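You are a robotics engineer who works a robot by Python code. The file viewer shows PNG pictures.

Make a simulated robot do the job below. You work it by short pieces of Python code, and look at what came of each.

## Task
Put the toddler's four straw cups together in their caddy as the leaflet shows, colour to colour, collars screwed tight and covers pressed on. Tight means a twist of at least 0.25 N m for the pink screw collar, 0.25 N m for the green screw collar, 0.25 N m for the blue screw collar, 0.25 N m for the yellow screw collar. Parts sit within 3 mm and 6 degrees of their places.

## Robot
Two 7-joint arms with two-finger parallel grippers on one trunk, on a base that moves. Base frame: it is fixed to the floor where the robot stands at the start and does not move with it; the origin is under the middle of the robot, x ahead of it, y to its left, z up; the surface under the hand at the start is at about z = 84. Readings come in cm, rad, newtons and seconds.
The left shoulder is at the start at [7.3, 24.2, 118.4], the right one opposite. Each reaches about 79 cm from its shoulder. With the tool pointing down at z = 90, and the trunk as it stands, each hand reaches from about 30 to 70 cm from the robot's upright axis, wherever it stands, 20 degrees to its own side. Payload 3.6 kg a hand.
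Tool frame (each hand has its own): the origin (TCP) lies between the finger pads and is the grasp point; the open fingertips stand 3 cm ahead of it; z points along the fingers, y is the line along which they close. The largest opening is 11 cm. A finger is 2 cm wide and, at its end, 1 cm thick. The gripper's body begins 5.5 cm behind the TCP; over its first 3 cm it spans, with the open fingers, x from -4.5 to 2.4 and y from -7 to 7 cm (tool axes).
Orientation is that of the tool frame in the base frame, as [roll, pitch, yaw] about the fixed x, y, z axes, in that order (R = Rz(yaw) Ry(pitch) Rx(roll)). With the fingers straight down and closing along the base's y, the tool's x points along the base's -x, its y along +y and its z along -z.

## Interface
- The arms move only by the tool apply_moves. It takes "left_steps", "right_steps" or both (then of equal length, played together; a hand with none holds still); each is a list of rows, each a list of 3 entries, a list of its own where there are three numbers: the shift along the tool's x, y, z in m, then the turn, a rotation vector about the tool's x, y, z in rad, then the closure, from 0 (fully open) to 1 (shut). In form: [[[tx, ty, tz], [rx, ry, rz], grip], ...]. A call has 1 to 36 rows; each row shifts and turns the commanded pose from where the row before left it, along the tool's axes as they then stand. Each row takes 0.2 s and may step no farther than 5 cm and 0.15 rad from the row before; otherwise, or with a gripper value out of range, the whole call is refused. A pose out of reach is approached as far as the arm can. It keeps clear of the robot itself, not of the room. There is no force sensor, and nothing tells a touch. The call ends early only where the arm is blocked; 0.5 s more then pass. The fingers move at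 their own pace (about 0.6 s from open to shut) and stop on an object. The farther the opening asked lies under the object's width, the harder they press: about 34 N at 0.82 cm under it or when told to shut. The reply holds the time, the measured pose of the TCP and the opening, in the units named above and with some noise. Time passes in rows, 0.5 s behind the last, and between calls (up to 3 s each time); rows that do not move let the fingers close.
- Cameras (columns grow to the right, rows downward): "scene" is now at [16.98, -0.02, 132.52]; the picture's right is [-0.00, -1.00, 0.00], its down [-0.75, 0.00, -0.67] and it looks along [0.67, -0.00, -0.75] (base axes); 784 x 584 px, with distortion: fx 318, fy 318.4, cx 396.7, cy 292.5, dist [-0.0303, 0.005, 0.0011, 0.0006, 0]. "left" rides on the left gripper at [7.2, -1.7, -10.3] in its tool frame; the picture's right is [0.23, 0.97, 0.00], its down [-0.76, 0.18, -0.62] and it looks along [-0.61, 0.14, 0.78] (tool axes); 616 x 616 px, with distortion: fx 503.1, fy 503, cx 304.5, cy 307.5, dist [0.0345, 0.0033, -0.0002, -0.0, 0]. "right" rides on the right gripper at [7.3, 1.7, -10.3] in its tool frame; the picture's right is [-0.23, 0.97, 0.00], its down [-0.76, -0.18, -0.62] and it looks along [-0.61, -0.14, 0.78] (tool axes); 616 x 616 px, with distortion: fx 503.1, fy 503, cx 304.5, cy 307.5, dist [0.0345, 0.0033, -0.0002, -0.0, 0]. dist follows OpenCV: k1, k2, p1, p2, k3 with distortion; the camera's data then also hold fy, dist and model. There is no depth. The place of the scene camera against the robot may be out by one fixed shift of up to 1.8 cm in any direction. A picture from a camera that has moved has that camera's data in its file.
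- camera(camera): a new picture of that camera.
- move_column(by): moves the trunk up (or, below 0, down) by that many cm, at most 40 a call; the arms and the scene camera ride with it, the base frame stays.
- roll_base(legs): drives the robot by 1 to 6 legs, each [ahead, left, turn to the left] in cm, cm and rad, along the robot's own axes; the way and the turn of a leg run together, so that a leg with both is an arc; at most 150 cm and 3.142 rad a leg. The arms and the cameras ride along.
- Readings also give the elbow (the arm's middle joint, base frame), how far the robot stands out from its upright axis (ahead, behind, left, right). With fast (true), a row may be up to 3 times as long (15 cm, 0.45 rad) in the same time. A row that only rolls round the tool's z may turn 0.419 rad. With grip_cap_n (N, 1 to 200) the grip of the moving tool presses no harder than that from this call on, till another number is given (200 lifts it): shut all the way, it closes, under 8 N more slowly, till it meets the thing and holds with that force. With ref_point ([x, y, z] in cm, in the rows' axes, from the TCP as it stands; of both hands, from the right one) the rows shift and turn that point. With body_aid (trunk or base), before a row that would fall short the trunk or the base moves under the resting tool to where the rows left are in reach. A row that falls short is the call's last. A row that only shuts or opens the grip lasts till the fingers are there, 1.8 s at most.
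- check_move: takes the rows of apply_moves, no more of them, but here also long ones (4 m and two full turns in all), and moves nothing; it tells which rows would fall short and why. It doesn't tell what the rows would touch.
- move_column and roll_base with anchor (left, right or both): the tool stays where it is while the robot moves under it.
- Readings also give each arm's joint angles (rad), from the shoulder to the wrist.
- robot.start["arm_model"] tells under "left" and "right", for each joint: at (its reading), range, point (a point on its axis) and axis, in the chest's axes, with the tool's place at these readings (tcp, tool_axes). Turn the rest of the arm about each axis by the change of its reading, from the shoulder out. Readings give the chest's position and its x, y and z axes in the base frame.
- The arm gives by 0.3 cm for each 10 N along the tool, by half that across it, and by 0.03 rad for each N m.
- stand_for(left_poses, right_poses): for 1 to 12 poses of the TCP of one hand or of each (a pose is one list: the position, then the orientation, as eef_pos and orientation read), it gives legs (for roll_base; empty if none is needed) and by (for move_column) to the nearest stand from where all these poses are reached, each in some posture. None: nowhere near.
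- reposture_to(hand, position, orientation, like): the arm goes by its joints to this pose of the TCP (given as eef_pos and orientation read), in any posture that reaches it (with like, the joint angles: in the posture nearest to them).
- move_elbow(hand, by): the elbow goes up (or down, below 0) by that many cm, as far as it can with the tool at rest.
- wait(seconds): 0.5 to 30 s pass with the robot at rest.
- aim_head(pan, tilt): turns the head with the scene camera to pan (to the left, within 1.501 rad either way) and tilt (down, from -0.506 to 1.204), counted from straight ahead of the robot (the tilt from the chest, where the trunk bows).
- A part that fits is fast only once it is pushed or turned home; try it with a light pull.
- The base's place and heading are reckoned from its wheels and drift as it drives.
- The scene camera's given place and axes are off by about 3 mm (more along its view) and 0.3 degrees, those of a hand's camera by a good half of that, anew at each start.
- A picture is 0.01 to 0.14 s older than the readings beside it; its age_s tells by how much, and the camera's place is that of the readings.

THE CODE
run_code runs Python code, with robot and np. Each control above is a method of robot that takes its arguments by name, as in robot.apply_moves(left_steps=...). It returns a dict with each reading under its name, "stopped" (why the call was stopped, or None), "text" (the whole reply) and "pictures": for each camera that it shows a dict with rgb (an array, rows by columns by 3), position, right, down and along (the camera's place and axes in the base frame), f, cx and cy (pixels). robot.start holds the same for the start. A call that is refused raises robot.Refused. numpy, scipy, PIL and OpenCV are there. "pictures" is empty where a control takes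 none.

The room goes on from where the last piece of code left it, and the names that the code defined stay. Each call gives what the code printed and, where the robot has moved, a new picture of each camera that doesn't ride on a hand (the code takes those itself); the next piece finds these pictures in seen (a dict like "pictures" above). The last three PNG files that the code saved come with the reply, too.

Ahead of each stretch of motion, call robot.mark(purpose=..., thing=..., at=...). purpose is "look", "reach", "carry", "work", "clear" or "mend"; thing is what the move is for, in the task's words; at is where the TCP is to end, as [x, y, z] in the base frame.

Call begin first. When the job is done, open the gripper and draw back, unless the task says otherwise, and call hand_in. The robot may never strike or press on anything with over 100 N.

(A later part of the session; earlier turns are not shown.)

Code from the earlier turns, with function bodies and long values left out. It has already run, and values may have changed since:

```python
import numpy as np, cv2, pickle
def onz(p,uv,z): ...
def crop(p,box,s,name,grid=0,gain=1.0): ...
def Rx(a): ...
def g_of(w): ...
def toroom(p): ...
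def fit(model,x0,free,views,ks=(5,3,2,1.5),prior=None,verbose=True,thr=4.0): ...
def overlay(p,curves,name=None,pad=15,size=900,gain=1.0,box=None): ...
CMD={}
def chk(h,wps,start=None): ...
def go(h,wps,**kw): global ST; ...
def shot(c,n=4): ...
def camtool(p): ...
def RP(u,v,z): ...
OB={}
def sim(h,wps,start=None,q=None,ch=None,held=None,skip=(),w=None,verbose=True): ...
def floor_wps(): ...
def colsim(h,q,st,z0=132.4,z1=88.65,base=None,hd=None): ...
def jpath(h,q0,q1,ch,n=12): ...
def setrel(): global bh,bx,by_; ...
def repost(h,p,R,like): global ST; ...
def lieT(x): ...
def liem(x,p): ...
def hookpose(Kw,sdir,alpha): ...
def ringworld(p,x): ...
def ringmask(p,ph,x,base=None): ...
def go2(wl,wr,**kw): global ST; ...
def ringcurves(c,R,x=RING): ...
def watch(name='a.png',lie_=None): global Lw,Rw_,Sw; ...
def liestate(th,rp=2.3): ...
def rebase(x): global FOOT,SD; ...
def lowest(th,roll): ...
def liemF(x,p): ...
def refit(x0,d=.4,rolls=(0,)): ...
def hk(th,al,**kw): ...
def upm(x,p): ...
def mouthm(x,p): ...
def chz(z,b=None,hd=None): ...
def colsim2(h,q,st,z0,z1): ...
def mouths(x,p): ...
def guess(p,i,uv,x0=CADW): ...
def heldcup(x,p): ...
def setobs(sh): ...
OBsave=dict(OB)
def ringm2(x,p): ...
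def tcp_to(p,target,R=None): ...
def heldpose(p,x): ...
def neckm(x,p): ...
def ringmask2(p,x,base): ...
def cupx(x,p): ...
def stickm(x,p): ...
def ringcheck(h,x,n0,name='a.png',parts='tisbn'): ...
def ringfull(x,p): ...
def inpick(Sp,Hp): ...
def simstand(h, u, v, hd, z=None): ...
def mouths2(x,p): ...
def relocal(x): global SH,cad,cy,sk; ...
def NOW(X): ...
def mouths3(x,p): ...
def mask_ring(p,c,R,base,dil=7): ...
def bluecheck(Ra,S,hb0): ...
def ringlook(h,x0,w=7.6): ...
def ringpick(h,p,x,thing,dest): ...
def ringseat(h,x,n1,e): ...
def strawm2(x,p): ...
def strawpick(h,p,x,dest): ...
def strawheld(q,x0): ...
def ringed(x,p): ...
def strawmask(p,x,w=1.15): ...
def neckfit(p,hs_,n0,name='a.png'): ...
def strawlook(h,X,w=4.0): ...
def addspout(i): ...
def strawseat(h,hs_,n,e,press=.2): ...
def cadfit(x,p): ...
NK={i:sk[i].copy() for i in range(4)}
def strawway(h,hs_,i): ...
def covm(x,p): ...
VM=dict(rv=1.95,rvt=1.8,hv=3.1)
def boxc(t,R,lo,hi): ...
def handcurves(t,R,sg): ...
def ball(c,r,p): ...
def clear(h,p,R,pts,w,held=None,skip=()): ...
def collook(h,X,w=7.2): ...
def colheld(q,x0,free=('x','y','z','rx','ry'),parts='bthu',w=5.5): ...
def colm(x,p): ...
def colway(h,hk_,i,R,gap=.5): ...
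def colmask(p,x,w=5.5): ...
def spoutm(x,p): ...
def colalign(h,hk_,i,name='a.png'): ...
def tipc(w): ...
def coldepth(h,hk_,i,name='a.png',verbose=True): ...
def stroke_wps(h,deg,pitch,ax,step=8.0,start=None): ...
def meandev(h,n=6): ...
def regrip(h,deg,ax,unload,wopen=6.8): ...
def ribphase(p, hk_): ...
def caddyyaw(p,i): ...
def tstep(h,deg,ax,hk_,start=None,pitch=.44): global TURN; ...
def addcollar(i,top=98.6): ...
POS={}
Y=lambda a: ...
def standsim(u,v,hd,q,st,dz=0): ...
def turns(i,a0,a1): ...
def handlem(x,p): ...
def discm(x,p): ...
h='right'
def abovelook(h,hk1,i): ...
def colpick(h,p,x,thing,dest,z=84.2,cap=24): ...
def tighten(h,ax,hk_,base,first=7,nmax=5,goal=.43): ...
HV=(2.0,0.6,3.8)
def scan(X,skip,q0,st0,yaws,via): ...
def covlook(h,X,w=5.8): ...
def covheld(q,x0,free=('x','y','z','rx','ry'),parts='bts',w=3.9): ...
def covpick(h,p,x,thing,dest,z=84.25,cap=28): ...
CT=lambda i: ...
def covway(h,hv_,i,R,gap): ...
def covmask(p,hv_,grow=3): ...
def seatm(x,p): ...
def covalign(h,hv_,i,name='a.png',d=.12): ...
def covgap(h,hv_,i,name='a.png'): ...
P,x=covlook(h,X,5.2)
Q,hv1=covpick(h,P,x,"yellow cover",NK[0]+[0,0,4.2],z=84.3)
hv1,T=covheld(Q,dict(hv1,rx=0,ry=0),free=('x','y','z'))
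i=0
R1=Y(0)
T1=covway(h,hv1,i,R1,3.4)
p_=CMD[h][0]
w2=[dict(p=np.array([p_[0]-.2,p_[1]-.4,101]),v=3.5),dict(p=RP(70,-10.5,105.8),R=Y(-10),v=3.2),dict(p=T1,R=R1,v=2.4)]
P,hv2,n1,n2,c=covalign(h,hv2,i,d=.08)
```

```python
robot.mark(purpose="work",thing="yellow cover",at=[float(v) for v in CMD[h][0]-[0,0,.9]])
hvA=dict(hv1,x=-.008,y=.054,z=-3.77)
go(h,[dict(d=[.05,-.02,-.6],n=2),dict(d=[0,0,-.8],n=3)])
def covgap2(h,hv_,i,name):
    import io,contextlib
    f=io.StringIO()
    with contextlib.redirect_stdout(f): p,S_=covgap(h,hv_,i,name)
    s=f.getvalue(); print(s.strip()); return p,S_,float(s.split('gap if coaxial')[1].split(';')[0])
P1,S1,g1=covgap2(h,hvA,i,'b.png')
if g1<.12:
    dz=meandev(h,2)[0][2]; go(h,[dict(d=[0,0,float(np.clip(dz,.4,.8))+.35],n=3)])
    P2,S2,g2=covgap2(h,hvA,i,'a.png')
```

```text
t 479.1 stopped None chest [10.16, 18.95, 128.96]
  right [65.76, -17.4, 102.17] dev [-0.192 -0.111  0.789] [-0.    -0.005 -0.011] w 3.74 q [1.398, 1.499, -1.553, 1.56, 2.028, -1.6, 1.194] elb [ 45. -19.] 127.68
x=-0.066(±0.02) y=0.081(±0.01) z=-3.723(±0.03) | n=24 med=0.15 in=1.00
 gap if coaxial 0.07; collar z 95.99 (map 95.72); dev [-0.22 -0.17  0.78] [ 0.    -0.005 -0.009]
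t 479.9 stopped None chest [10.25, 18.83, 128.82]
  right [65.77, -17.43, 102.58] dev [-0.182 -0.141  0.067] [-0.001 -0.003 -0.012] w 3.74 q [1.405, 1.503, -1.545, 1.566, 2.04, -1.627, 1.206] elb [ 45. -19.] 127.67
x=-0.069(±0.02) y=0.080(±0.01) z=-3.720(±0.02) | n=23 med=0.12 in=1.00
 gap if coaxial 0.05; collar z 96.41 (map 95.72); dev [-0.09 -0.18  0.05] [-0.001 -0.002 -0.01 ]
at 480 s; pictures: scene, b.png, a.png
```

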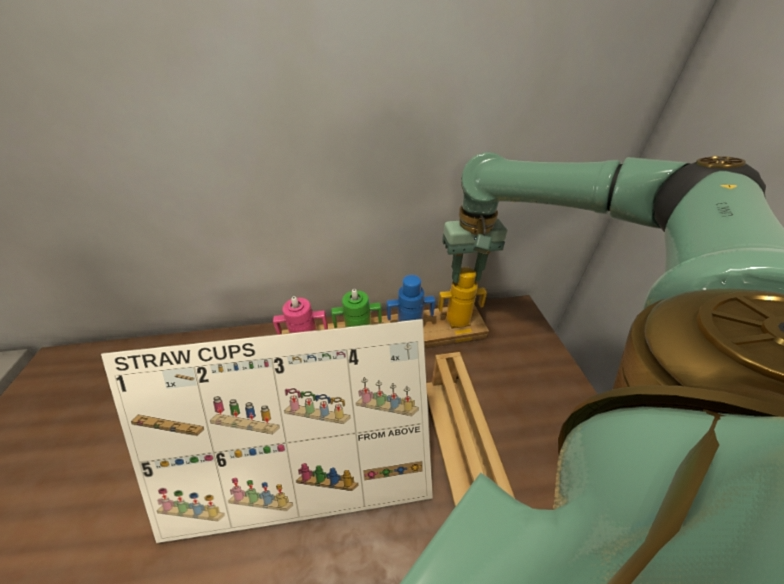

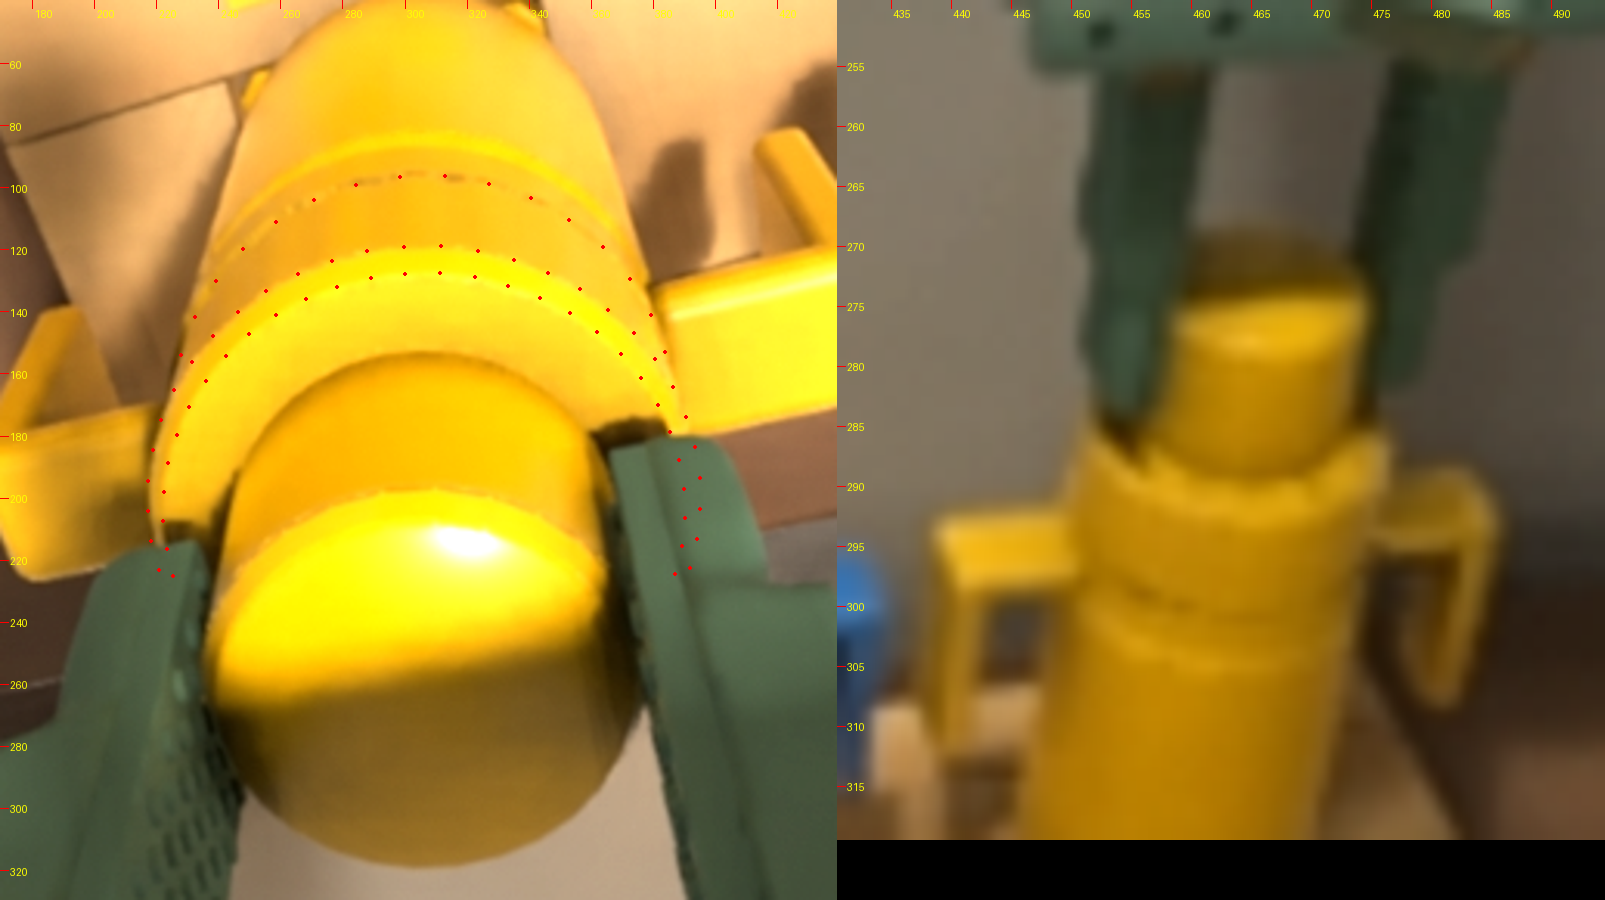

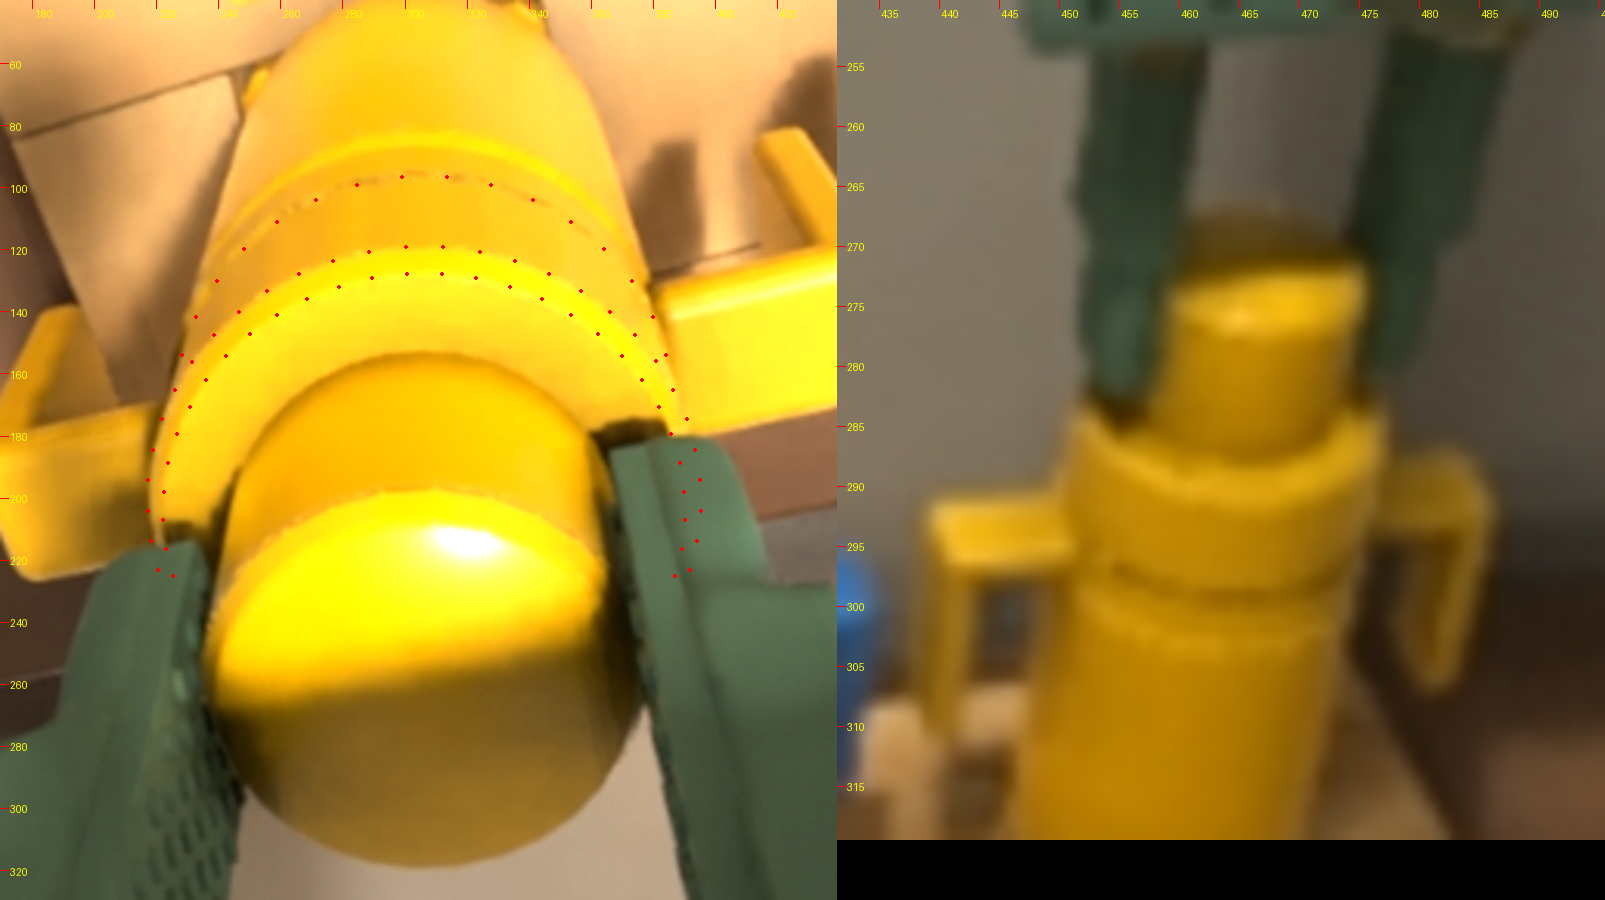

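```python
addcollar(0,101.2)
X=POS['gcov']; print(toroom(X))
wc=[dict(d=[0,0,-.62],n=2),dict(d=[0,0,.15],g=g_of(5.6),g0=g_of(5.6),n=2),dict(d=[0,0,4.4],n=2)]
T1=covway(h,hv1,2,Y(0),3.4)
for ya in (0,-30):
    w1=[dict(p=RP(58,-10,105),R=Y(ya*.4),g=g_of(5.8)),dict(p=RP(41,-19,98),R=Y(ya)),dict(p=X+[0,0,9])]
    w2=[dict(p=X+[0,0,3.75],g=g_of(5)),dict(d=[0,0,2],held=HV,skip=('gcover',),g=g_of(3.8)),dict(p=RP(44,-16,99)),dict(p=RP(57,0,106.5),R=Y(0)),dict(p=RP(63,15,106.3)),dict(p=T1)]
    _=sim(h,wc[2:]+w1+w2,w=5.6)
    r=chk(h,wc+w1+[dict(p=X+[0,0,3.7])])
```

```text
[ 35.581 -20.355]
[68.1 -3.1] 106.9 err 0.0 lim 0.74 q6min 1.68 q [ 1.48  1.51 -1.49  1.58  2.12 -1.8   1.27] elb [ 44. -20.] 128 col0:fing=0.6 spout0:fing=1.9 cup0:fing=3.2
[ 58. -10.] 105.0 err 0.0 lim 0.55 q6min 1.62 q [ 1.44  1.9  -1.58  1.96  2.04 -1.62  1.2 ] elb [ 35. -26.] 130 col0:fing=2.1 spout0:fing=3.2 cup0:fing=5.4
[ 41. -19.] 98.0 err 0.0 lim 0.11 q6min 1.29 q [ 1.49  2.45 -2.    2.26  1.67 -1.29  0.85] elb [ 17. -29.] 131 
[ 35.6 -20.4] 93.2 err 0.2 lim 0.00 q6min 1.15 q [ 1.55  2.57 -2.23  2.25  1.45 -1.15  0.75] elb [ 14. -28.] 129 gcover:fing=2.8
[ 35.6 -20.4] 88.0 err 0.0 lim 0.01 q6min 1.10 q [ 1.7   2.53 -2.41  2.13  1.32 -1.1   0.74] elb [ 14. -28.] 125 gcover:fing=0.3
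[ 35.6 -20.4] 90.0 err 0.0 lim 0.02 q6min 1.11 q [ 1.64  2.54 -2.35  2.18  1.36 -1.12  0.75] elb [ 14. -28.] 127 
[ 44. -16.] 99.0 err 0.0 lim 0.05 q6min 1.14 q [ 1.49  2.33 -1.94  2.28  1.71 -1.35  1.01] elb [ 21. -29.] 131 
[57. -0.] 106.5 err 0.0 lim 0.23 q6min 1.37 q [ 1.46  1.7  -1.52  2.1   2.07 -1.75  1.58] elb [ 40. -23.] 129 rack:held=6.0
[63. 15.] 106.3 err 0.0 lim 0.44 q6min 1.76 q [ 1.5   1.18 -1.5   1.75  2.09 -1.84  1.8 ] elb [ 50. -11.] 127 col1:held=2.7 col2:held=3.9 spout1:held=4.0
[67.2 20.7] 105.2 err 0.0 lim 0.78 q6min 1.84 q [ 1.49  0.95 -1.49  1.45  2.07 -1.84  1.72] elb [53. -4.] 126 spout2:held=0.8 col2:held=2.8 cup2:held=3.6
20 rows: every row is in reach
[68.1 -3.1] 106.9 err 0.0 lim 0.74 q6min 1.68 q [ 1.48  1.51 -1.49  1.58  2.12 -1.8   1.27] elb [ 44. -20.] 128 col0:fing=0.6 spout0:fing=1.9 cup0:fing=3.2
[ 58. -10.] 105.0 err 0.0 lim 0.55 q6min 1.62 q [ 1.43  1.9  -1.58  1.96  2.04 -1.62  1.41] elb [ 35. -26.] 130 col0:fing=2.1 spout0:fing=3.1 cup0:fing=5.3
[ 41. -19.] 98.0 err 0.0 lim 0.13 q6min 1.25 q [ 1.45  2.44 -1.99  2.26  1.66 -1.25  1.37] elb [ 18. -29.] 132 
[ 35.6 -20.4] 93.2 err 0.0 lim 0.00 q6min 1.14 q [ 1.54  2.56 -2.23  2.25  1.45 -1.14  1.27] elb [ 14. -28.] 129 gcover:fing=2.8
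[ 35.6 -20.4] 88.0 err 0.0 lim 0.01 q6min 1.09 q [ 1.69  2.52 -2.42  2.13  1.31 -1.09  1.27] elb [ 15. -28.] 125 gcover:fing=0.4
[ 35.6 -20.4] 90.0 err 0.0 lim 0.03 q6min 1.10 q [ 1.63  2.54 -2.35  2.18  1.36 -1.11  1.27] elb [ 14. -28.] 127 
[ 44. -16.] 99.0 err 0.0 lim 0.05 q6min 1.13 q [ 1.48  2.33 -1.94  2.28  1.71 -1.34  1.53] elb [ 21. -29.] 131 
[57. -0.] 106.5 err 0.0 lim 0.23 q6min 1.36 q [ 1.49  1.7  -1.55  2.1   2.07 -1.75  1.59] elb [ 40. -23.] 129 rack:held=6.0
[63. 15.] 106.3 err 0.0 lim 0.44 q6min 1.76 q [ 1.53  1.18 -1.53  1.75  2.09 -1.83  1.8 ] elb [ 50. -11.] 127 col1:held=2.7 col2:held=3.9 spout1:held=4.0
[67.2 20.7] 105.2 err 0.0 lim 0.77 q6min 1.82 q [ 1.51  0.95 -1.52  1.45  2.08 -1.82  1.72] elb [53. -4.] 126 spout2:held=0.8 col2:held=2.8 cup2:held=3.6
20 rows: every row is in reach
at 480 s; pictures: scene
```

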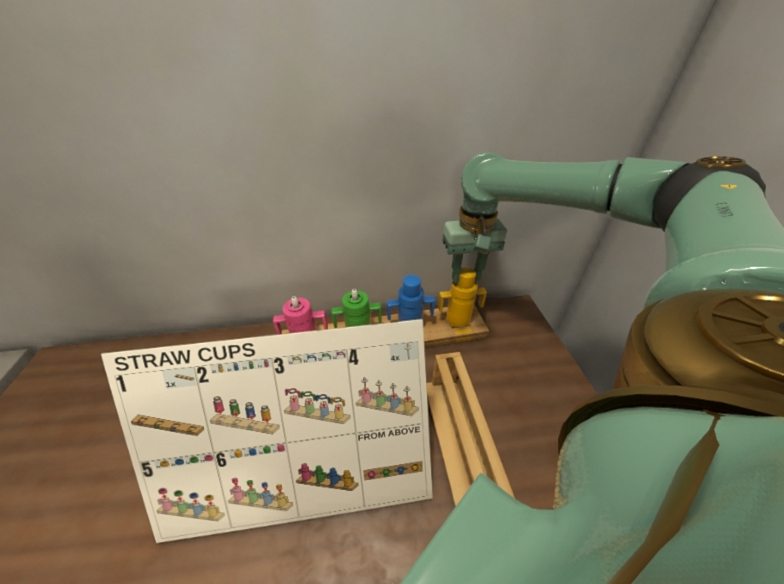

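```python
go(h,wc[:1])
robot.mark(purpose="clear",thing="yellow cover",at=[float(v) for v in CMD[h][0]+[0,0,4.55]])
go(h,wc[1:])
robot.mark(purpose="reach",thing="green cover",at=[float(v) for v in X+[0,0,3.75]])
w1=[dict(p=RP(58,-10,105),R=Y(-4),g=g_of(5.8)),dict(p=RP(42,-18,97.5),R=Y(-10)),dict(p=X+[0,0,9],v=3)]
go(h,w1); P,x=covlook(h,X,5.8)
x2=fit(covm,dict(x,z=84.25),['x','y'],[P],ks=(4,2.5,1.5)); print(toroom([x2['x'],x2['y']]))
S=shot('scene'); crop(S,(260,230,560,400),5,'a.png',20,1.2)
```

```text
t 480.5 stopped None chest [10.25, 18.82, 128.83]
  right [66.01, -17.4, 102.13] dev [ 0.058 -0.111  0.237] [-0.001 -0.001 -0.01 ] w 3.74 q [1.396, 1.497, -1.548, 1.56, 2.035, -1.611, 1.197] elb [ 45. -19.] 127.37
t 482.1 stopped None chest [10.27, 18.82, 128.82]
  right [65.97, -17.41, 106.45] dev [ 0.018 -0.121  0.007] [-0.001 -0.003 -0.01 ] w 5.62 q [1.457, 1.522, -1.478, 1.587, 2.114, -1.784, 1.272] elb [ 44. -20.] 128.14
t 485.6 stopped None chest [10.27, 18.9, 128.93]
  right [30.28, -27.14, 93.04] dev [-0.243  0.221 -0.16 ] [-0.002 -0.003 -0.008] w 5.75 q [1.241, 2.382, -2.227, 2.257, 1.321, -0.782, 1.019] elb [ 20. -28.] 135.38
x=30.603(±0.02) y=-27.580(±0.02) z=85.008(±0.05) | n=35 med=0.53 in=0.74
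in tool [-0.185 -0.238  8.278]
x=30.667(±0.01) y=-27.658(±0.01) | n=28 med=0.56 in=0.61
[ 35.784 -20.615]
at 486 s; pictures: scene, b.png, a.png
```

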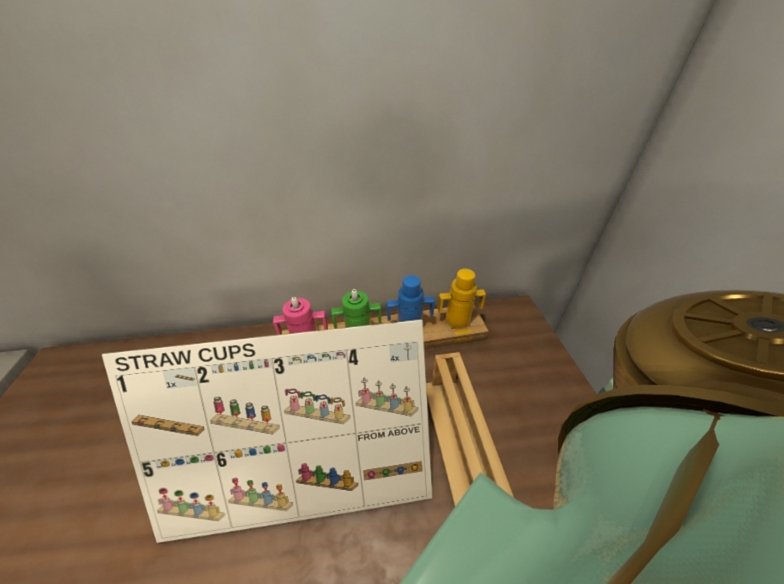

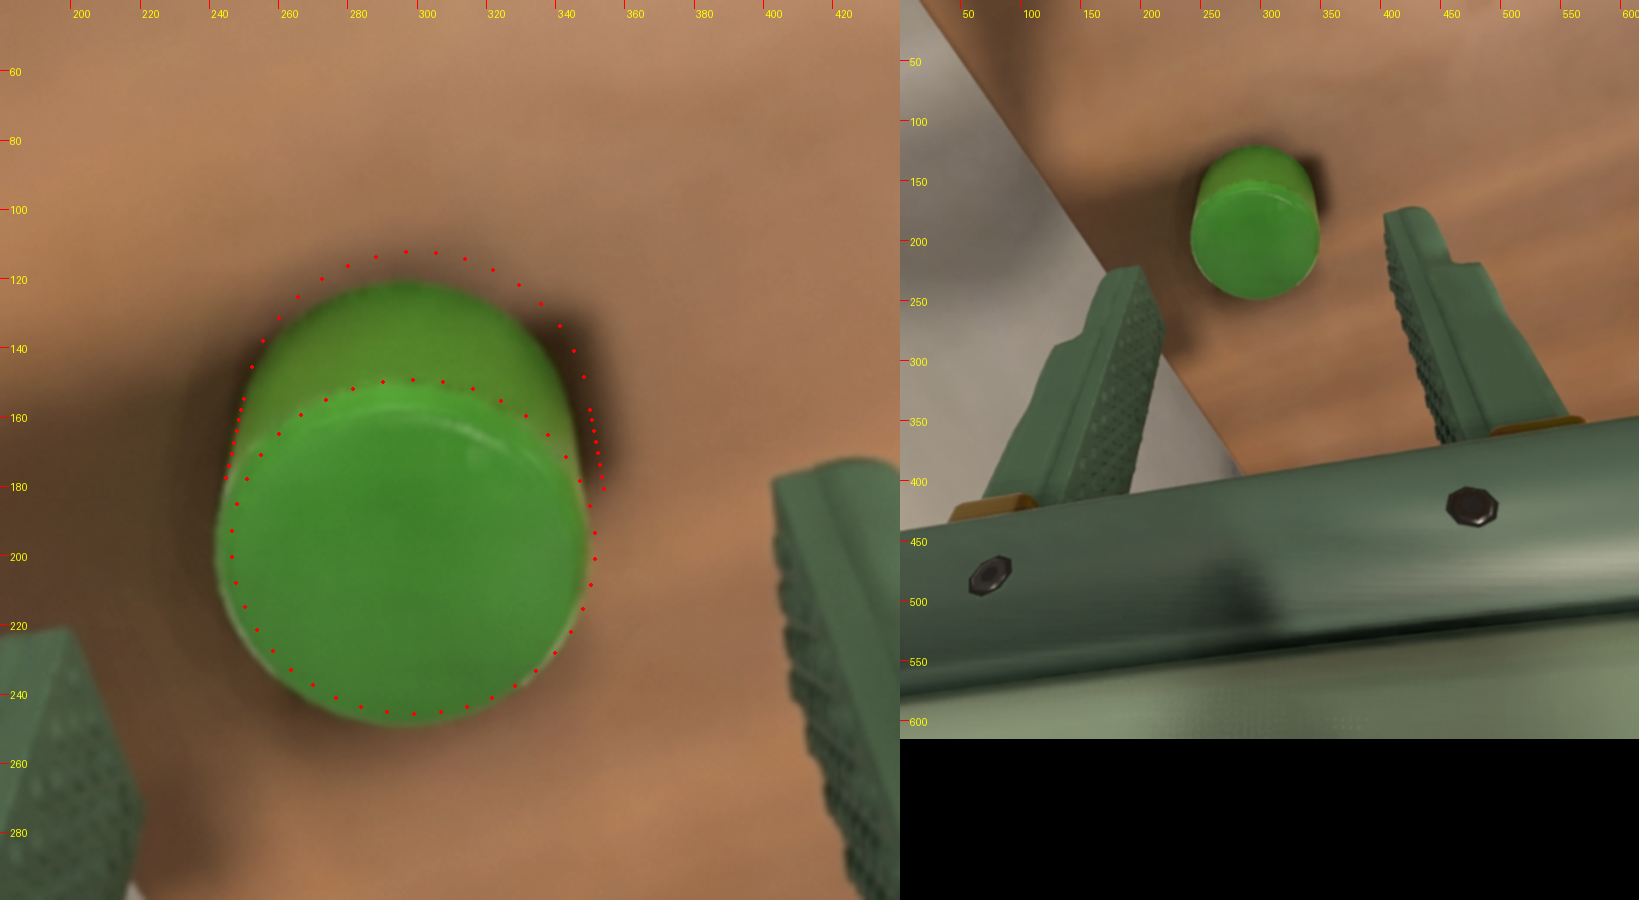

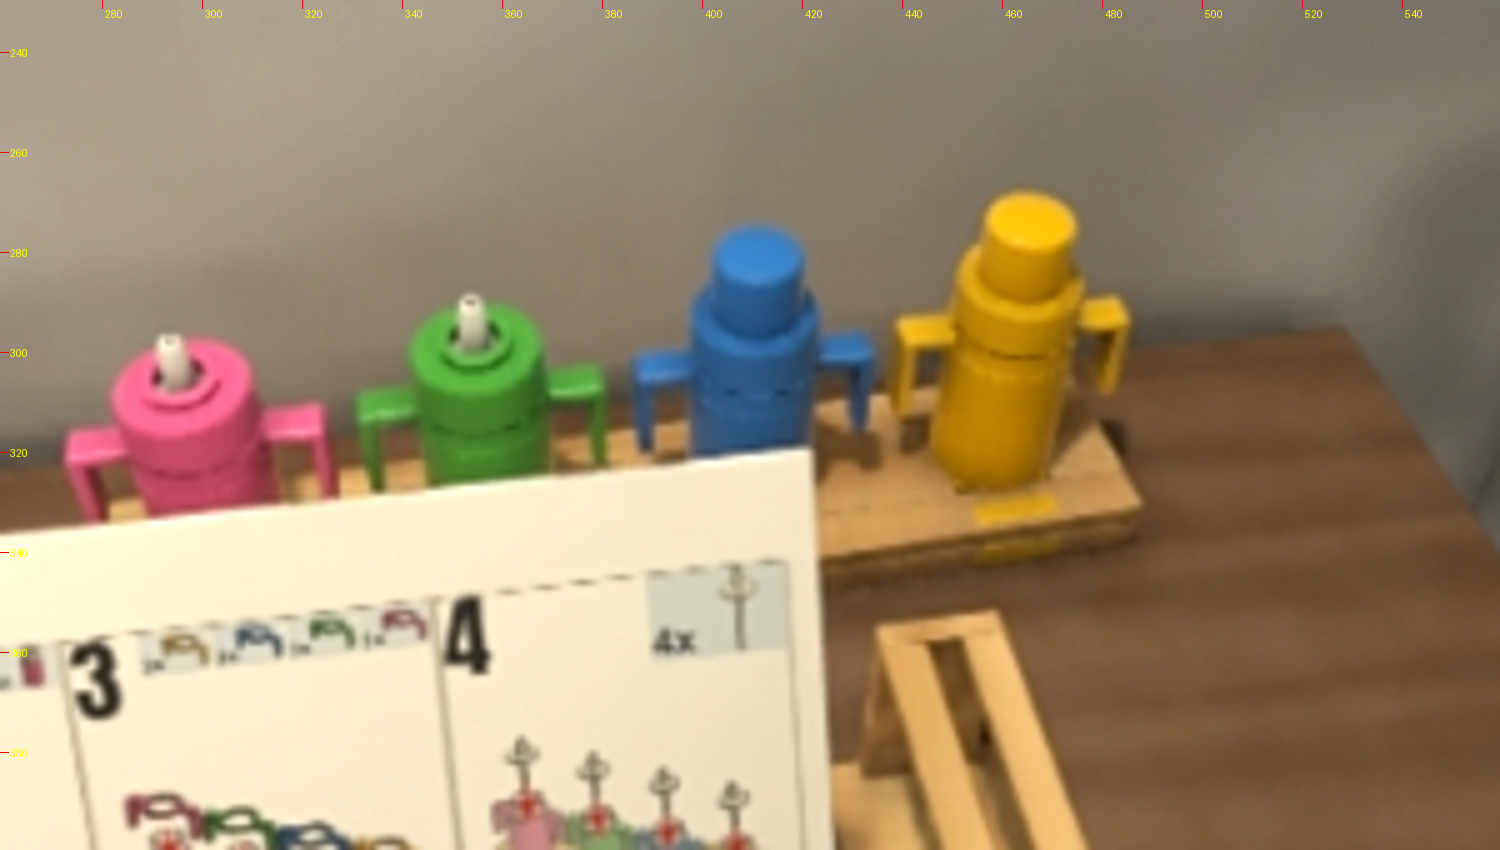

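```python
X=onz(P,(295.5,203),84.25+3.1); X[2]=84.2
x=fit(covm,dict(VM,x=X[0],y=X[1],z=84.25),['x','y','z'],[P],ks=(3,2,1.5)); x2=fit(covm,dict(x,z=84.25),['x','y'],[P],ks=(3,2,1.5))
t,Rt=camtool(P); print(Rt.T@(np.array([x['x'],x['y'],x['z']])-t))
overlay(P,covm(x,P),'a.png',size=800,box=(200,80,400,280),gain=1.2)
r=chk(h,[dict(p=np.array([x['x'],x['y'],87.9]))])
```

```text
x=30.912(±0.01) y=-27.966(±0.01) z=84.465(±0.03) | n=59 med=0.19 in=0.88
x=30.964(±0.01) y=-28.024(±0.01) | n=56 med=0.64 in=0.61
[-0.615 -0.474  8.824]
2 rows: every row is in reach
at 486 s; pictures: scene, a.png
```

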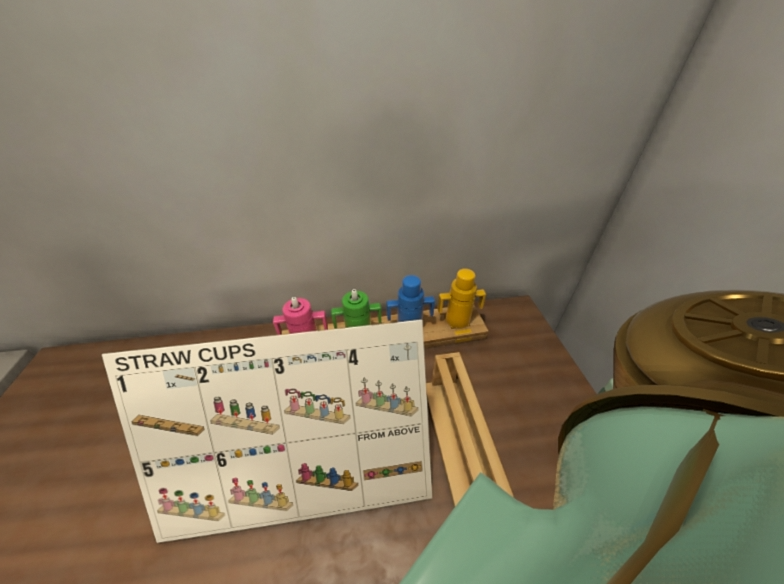

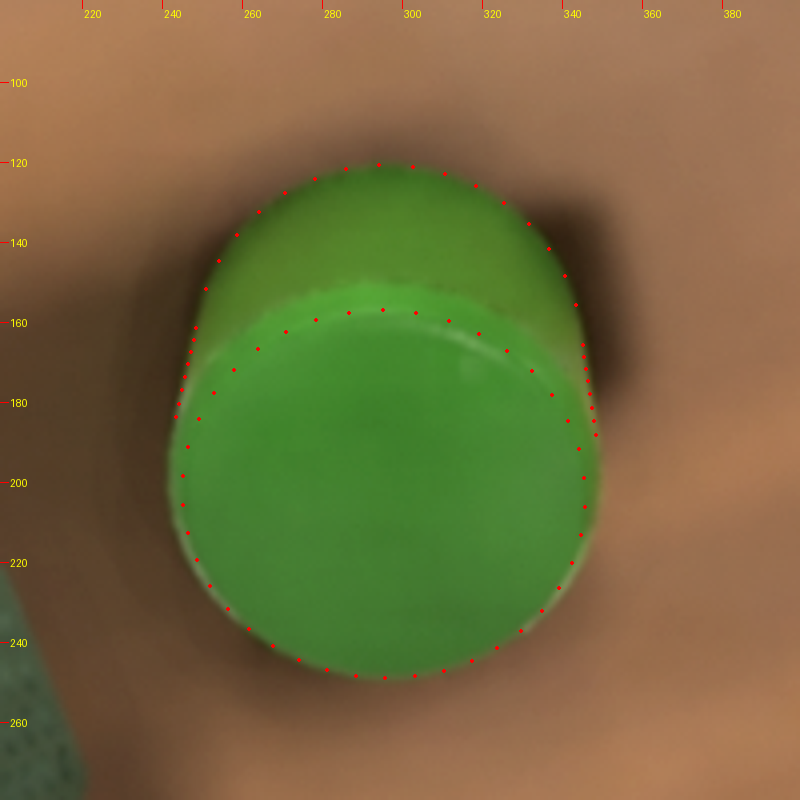

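```python
Q,hv1=covpick(h,P,x,"green cover",NK[2]+[0,0,4.2],z=84.42)
OB.pop('gcover'); OBsave.pop('gcover');
hv1,T=covheld(Q,dict(hv1,rx=0,ry=0),free=('x','y','z'))
```

```text
t 486.9 stopped None chest [10.28, 18.96, 128.72]
  right [30.79, -27.87, 88.06] dev [-0.14   0.248  0.024] [-0.002 -0.002 -0.008] w 5.04 q [1.312, 2.227, -2.391, 2.115, 1.196, -0.66, 1.093] elb [ 24. -29.] 132.13
t 488.3 stopped None chest [10.3, 18.96, 128.71]
  right [30.7, -28.0, 88.03] dev [-0.23   0.118 -0.006] [-0.002 -0.002 -0.008] w 3.71 q [1.312, 2.229, -2.395, 2.115, 1.192, -0.656, 1.091] elb [ 24. -29.] 132.66
t 489.2 stopped None chest [10.29, 18.89, 128.98]
  right [30.65, -27.87, 90.12] dev [-0.28   0.248  0.084] [-0.002 -0.002 -0.008] w 3.71 q [1.264, 2.271, -2.323, 2.161, 1.246, -0.688, 1.059] elb [ 23. -28.] 133.67
x=0.041(±0.01) y=0.053(±0.01) z=-3.780(±0.02) rx=-0.148(±0.28) ry=0.561(±0.19) | n=42 med=0.14 in=0.98
x=0.043(±0.01) y=0.059(±0.01) z=-3.758(±0.02) | n=40 med=0.24 in=0.93
at 489 s; pictures: scene, a.png
```

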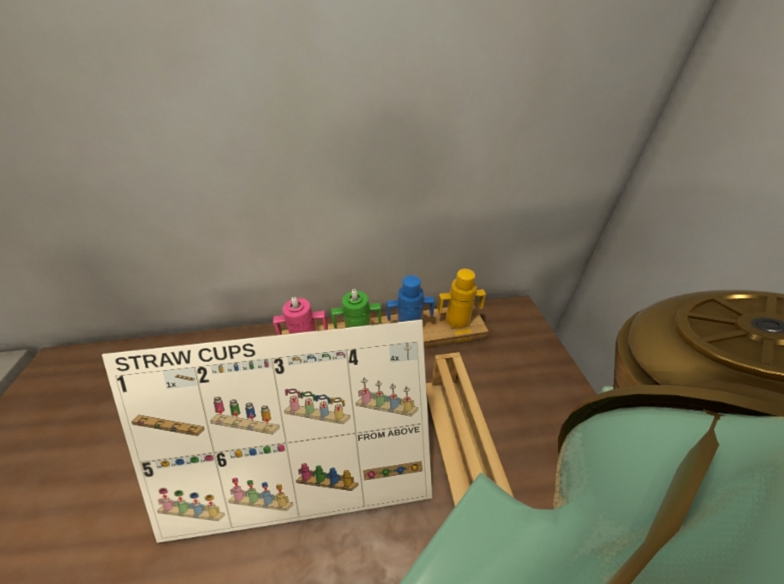

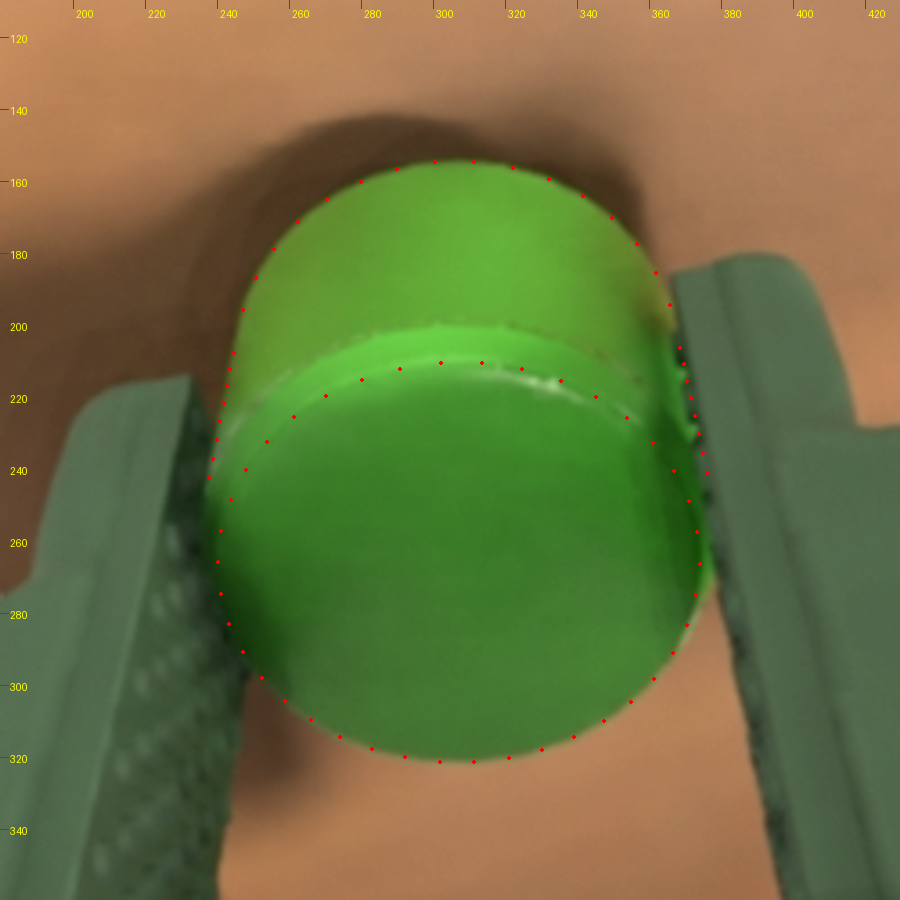

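```python
i=2; NK[2][:2]=[70.07,6.25]; R1=Y(0); T1=covway(h,hv1,i,R1,3.4)
w2=[dict(p=RP(44,-16,99),v=3.5),dict(p=RP(57,0,106.5),R=R1,v=3.5),dict(p=RP(63,15,106.3),v=3.5),dict(p=T1,v=2.4)]
qq,st=sim(h,w2,held=HV)
go(h,w2)
P,hv2,n1,n2,c=covalign(h,hv1,i)
```

```text
[ 44. -16.] 99.0 err 0.0 lim 0.24 q6min 0.71 q [ 1.08  2.24 -1.79  2.27  1.67 -0.99  1.13] elb [ 26. -27.] 137 
[57. -0.] 106.5 err 0.0 lim 0.23 q6min 1.02 q [ 1.04  1.71 -1.14  2.1   2.06 -1.66  1.54] elb [ 40. -23.] 131 
[63. 15.] 106.3 err 0.0 lim 0.44 q6min 1.70 q [ 1.18  1.14 -1.09  1.76  2.08 -2.04  1.89] elb [ 50. -11.] 123 col1:held=2.7 col2:held=3.9 spout1:held=4.0
[67.2 20.7] 105.2 err 0.0 lim 0.79 q6min 2.05 q [ 1.24  0.91 -1.1   1.45  2.01 -2.07  1.82] elb [52. -4.] 122 spout2:held=0.8 col2:held=2.8 cup2:held=3.6
t 493.4 stopped None chest [10.18, 18.94, 128.83]
  right [70.02, 6.06, 105.4] dev [ 0.005 -0.142  0.172] [-0.001 -0.006 -0.006] w 3.71 q [1.243, 0.909, -1.096, 1.457, 2.011, -2.08, 1.831] elb [52. -4.] 121.77
x=0.053(±0.01) y=0.060(±0.01) z=-3.786(±0.02) | n=37 med=0.25 in=0.97
x=69.894(±0.00) y=6.140(±0.01) | n=107 med=0.49 in=0.74
x=69.829(±0.01) y=6.169(±0.01) z=96.001(±0.05) | n=110 med=0.56 in=0.85
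 z fixed: collar top - cover bottom [-0.266  0.055 -3.484] tool [-0.3   -0.004 -3.482]
 z free: collar top - cover bottom [-0.331  0.083 -3.223] tool [-0.367  0.01  -3.22 ]
at 493 s; pictures: scene, a.png
```

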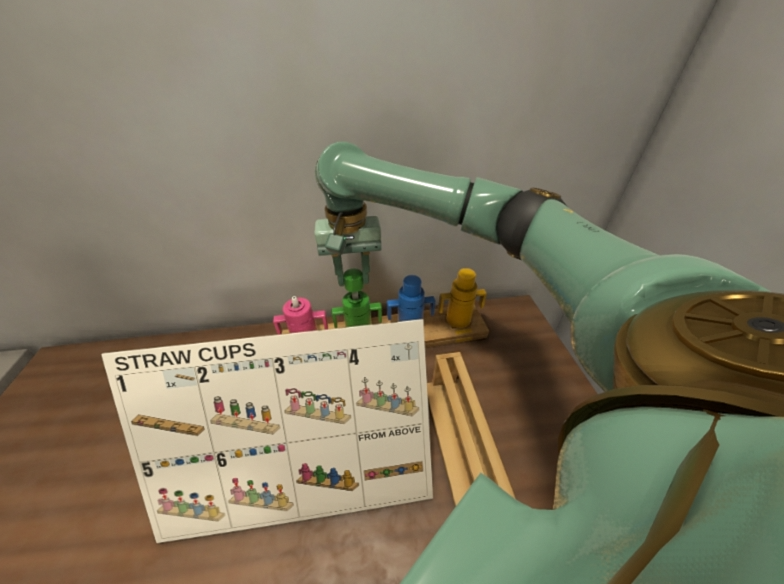

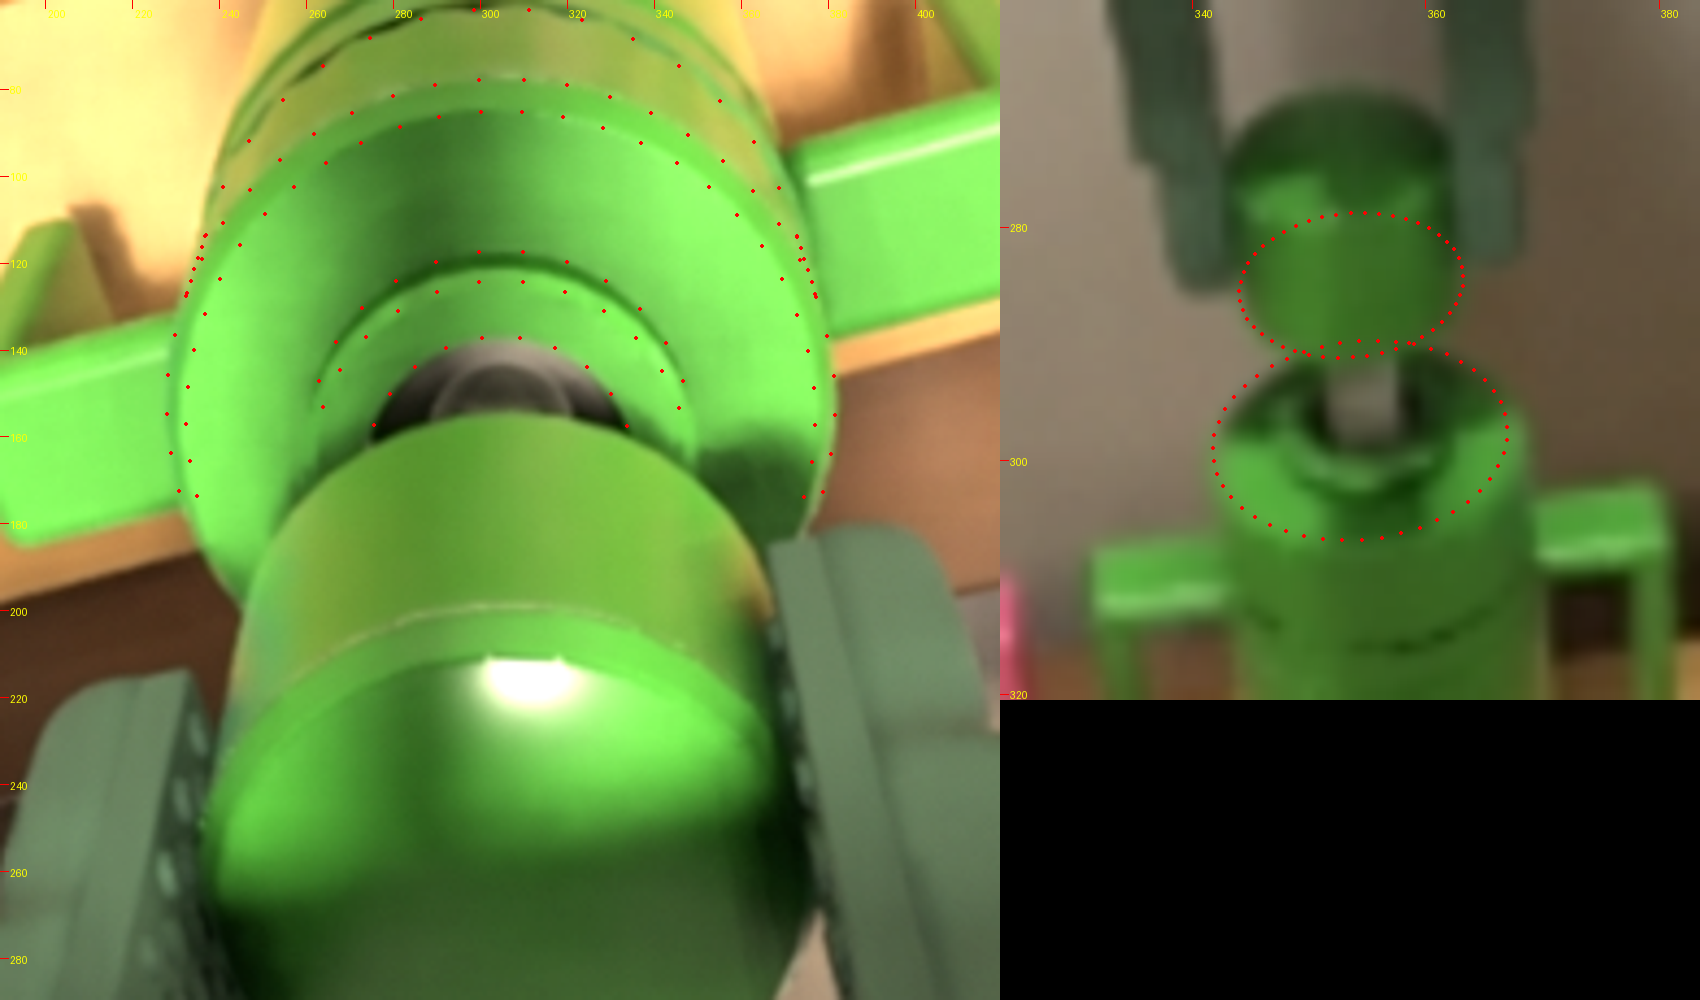

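```python
go(h,[dict(d=[-.31,.07,-.7],n=1),dict(d=[0,0,-1.7],n=2)])
NK[2][:2]=[n1['x'],n1['y']]
P,hv2,n1,n2,c=covalign(h,hv2,i,d=.08); print(meandev(h,2))
```

```text
t 494.4 stopped None chest [10.18, 18.94, 128.83]
  right [69.74, 6.1, 102.84] dev [ 0.035 -0.172  0.012] [ 0.    -0.006 -0.008] w 3.71 q [1.189, 0.906, -1.093, 1.457, 1.95, -2.016, 1.796] elb [52. -4.] 120.62
x=0.064(±0.01) y=0.059(±0.01) z=-3.798(±0.02) | n=38 med=0.23 in=0.95
x=70.037(±0.00) y=6.197(±0.01) | n=61 med=0.53 in=0.72
x=69.953(±0.01) y=6.228(±0.01) z=96.069(±0.06) | n=67 med=0.38 in=0.79
 z fixed: collar top - cover bottom [ 0.064  0.064 -1.099] tool [ 0.041  0.075 -1.099]
 z free: collar top - cover bottom [-0.021  0.094 -0.77 ] tool [-0.046  0.086 -0.77 ]
(array([ 0.167, -0.181,  0.138]), array([-0.   , -0.007, -0.008]), array([0., 0., 0.]))
at 494 s; pictures: scene, a.png
```

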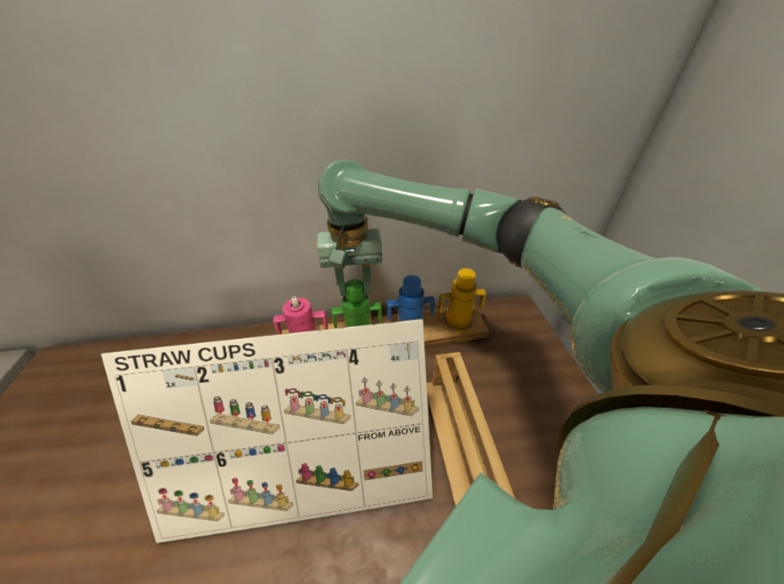

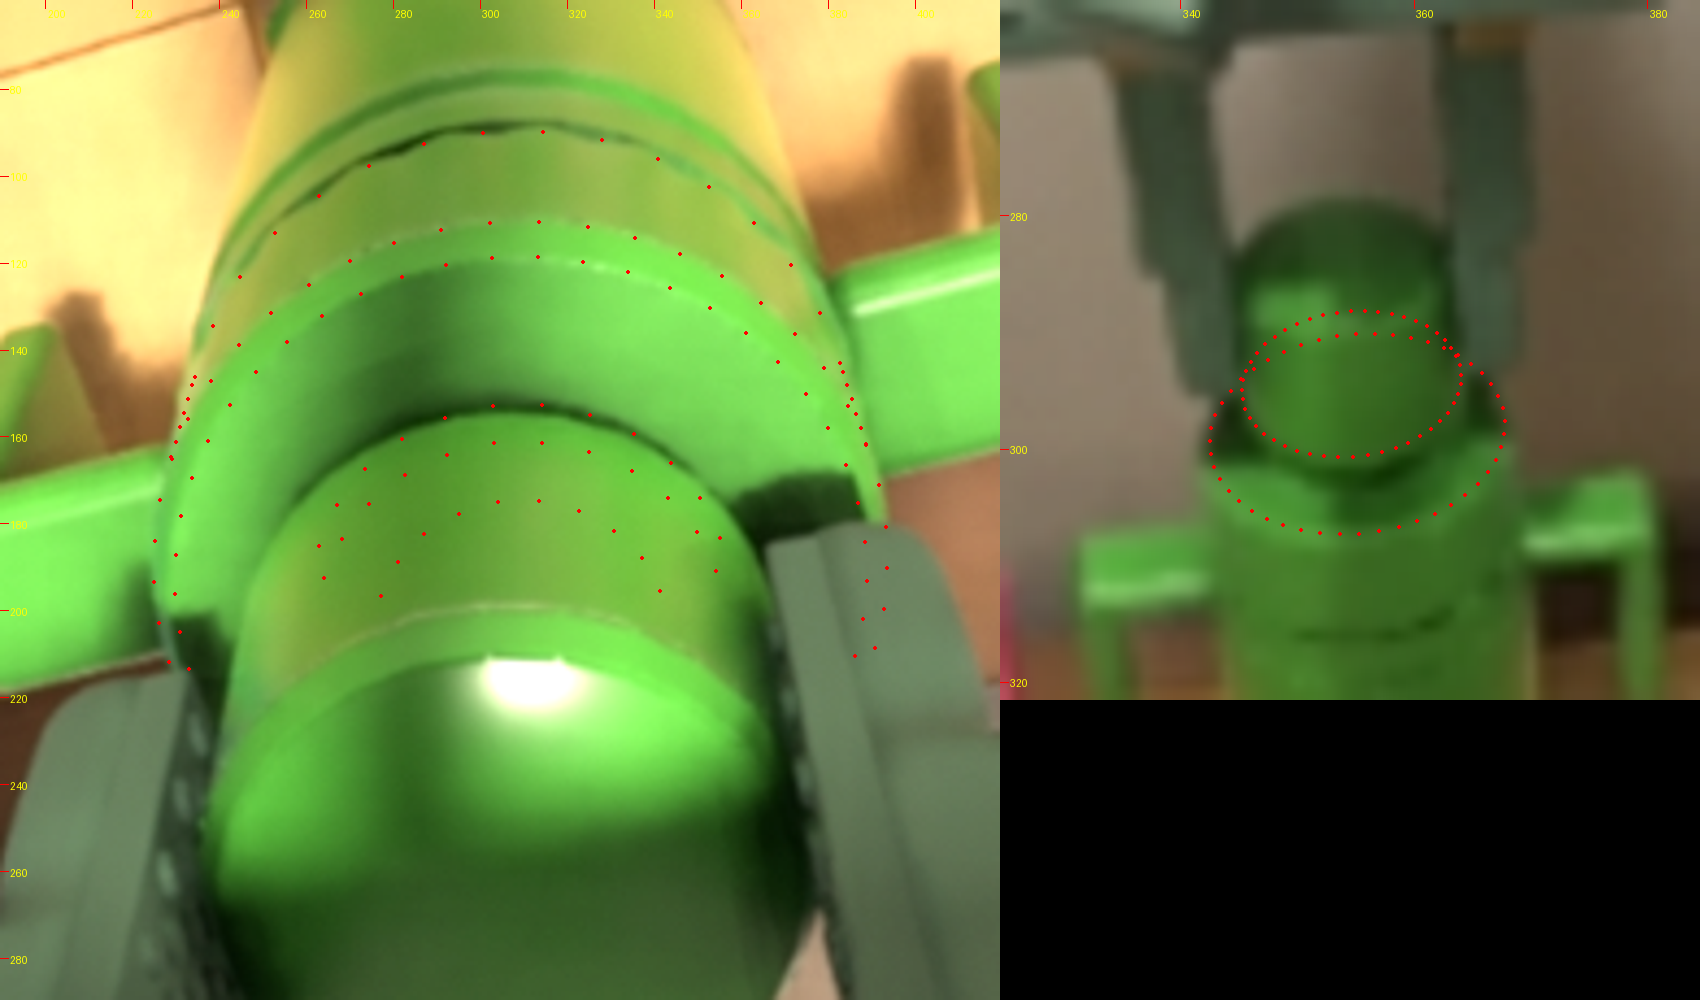

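```python
robot.mark(purpose="work",thing="green cover",at=[float(v) for v in CMD[h][0]-[0,0,.8]])
hvA=dict(hv1,x=.053,y=.06,z=-3.78)
go(h,[dict(d=[-.01,.08,-.55],n=2),dict(d=[0,0,-.83],n=3)])
P1,S1,g1=covgap2(h,hvA,i,'b.png')
if g1<.12:
    dz=meandev(h,2)[0][2]; go(h,[dict(d=[0,0,float(np.clip(dz,.4,.8))+.27],n=3)])
    P2,S2,g2=covgap2(h,hvA,i,'a.png')
```

```text
t 495.5 stopped None chest [10.16, 18.77, 128.82]
  right [69.75, 6.3, 102.13] dev [ 0.055 -0.052  0.682] [-0.    -0.004 -0.008] w 3.71 q [1.173, 0.895, -1.091, 1.442, 1.929, -1.995, 1.777] elb [52. -4.] 120.25
x=-0.001(±0.02) y=0.077(±0.01) z=-3.721(±0.03) | n=26 med=0.16 in=0.85
 gap if coaxial -0.08; collar z 96.00 (map 95.74); dev [ 0.14 -0.14  0.58] [ 0.    -0.005 -0.006]
t 496.6 stopped None chest [10.31, 18.88, 128.79]
  right [69.79, 6.26, 102.13] dev [ 0.095 -0.092 -0.17 ] [ 0.001 -0.004 -0.008] w 3.71 q [1.176, 0.901, -1.093, 1.452, 1.936, -1.998, 1.784] elb [52. -4.] 120.56
x=0.010(±0.02) y=0.076(±0.01) z=-3.735(±0.03) | n=25 med=0.20 in=0.84
 gap if coaxial -0.07; collar z 96.11 (map 95.74); dev [ 0.01 -0.2  -0.15] [ 0.    -0.004 -0.007]
at 497 s; pictures: scene, b.png, a.png
```

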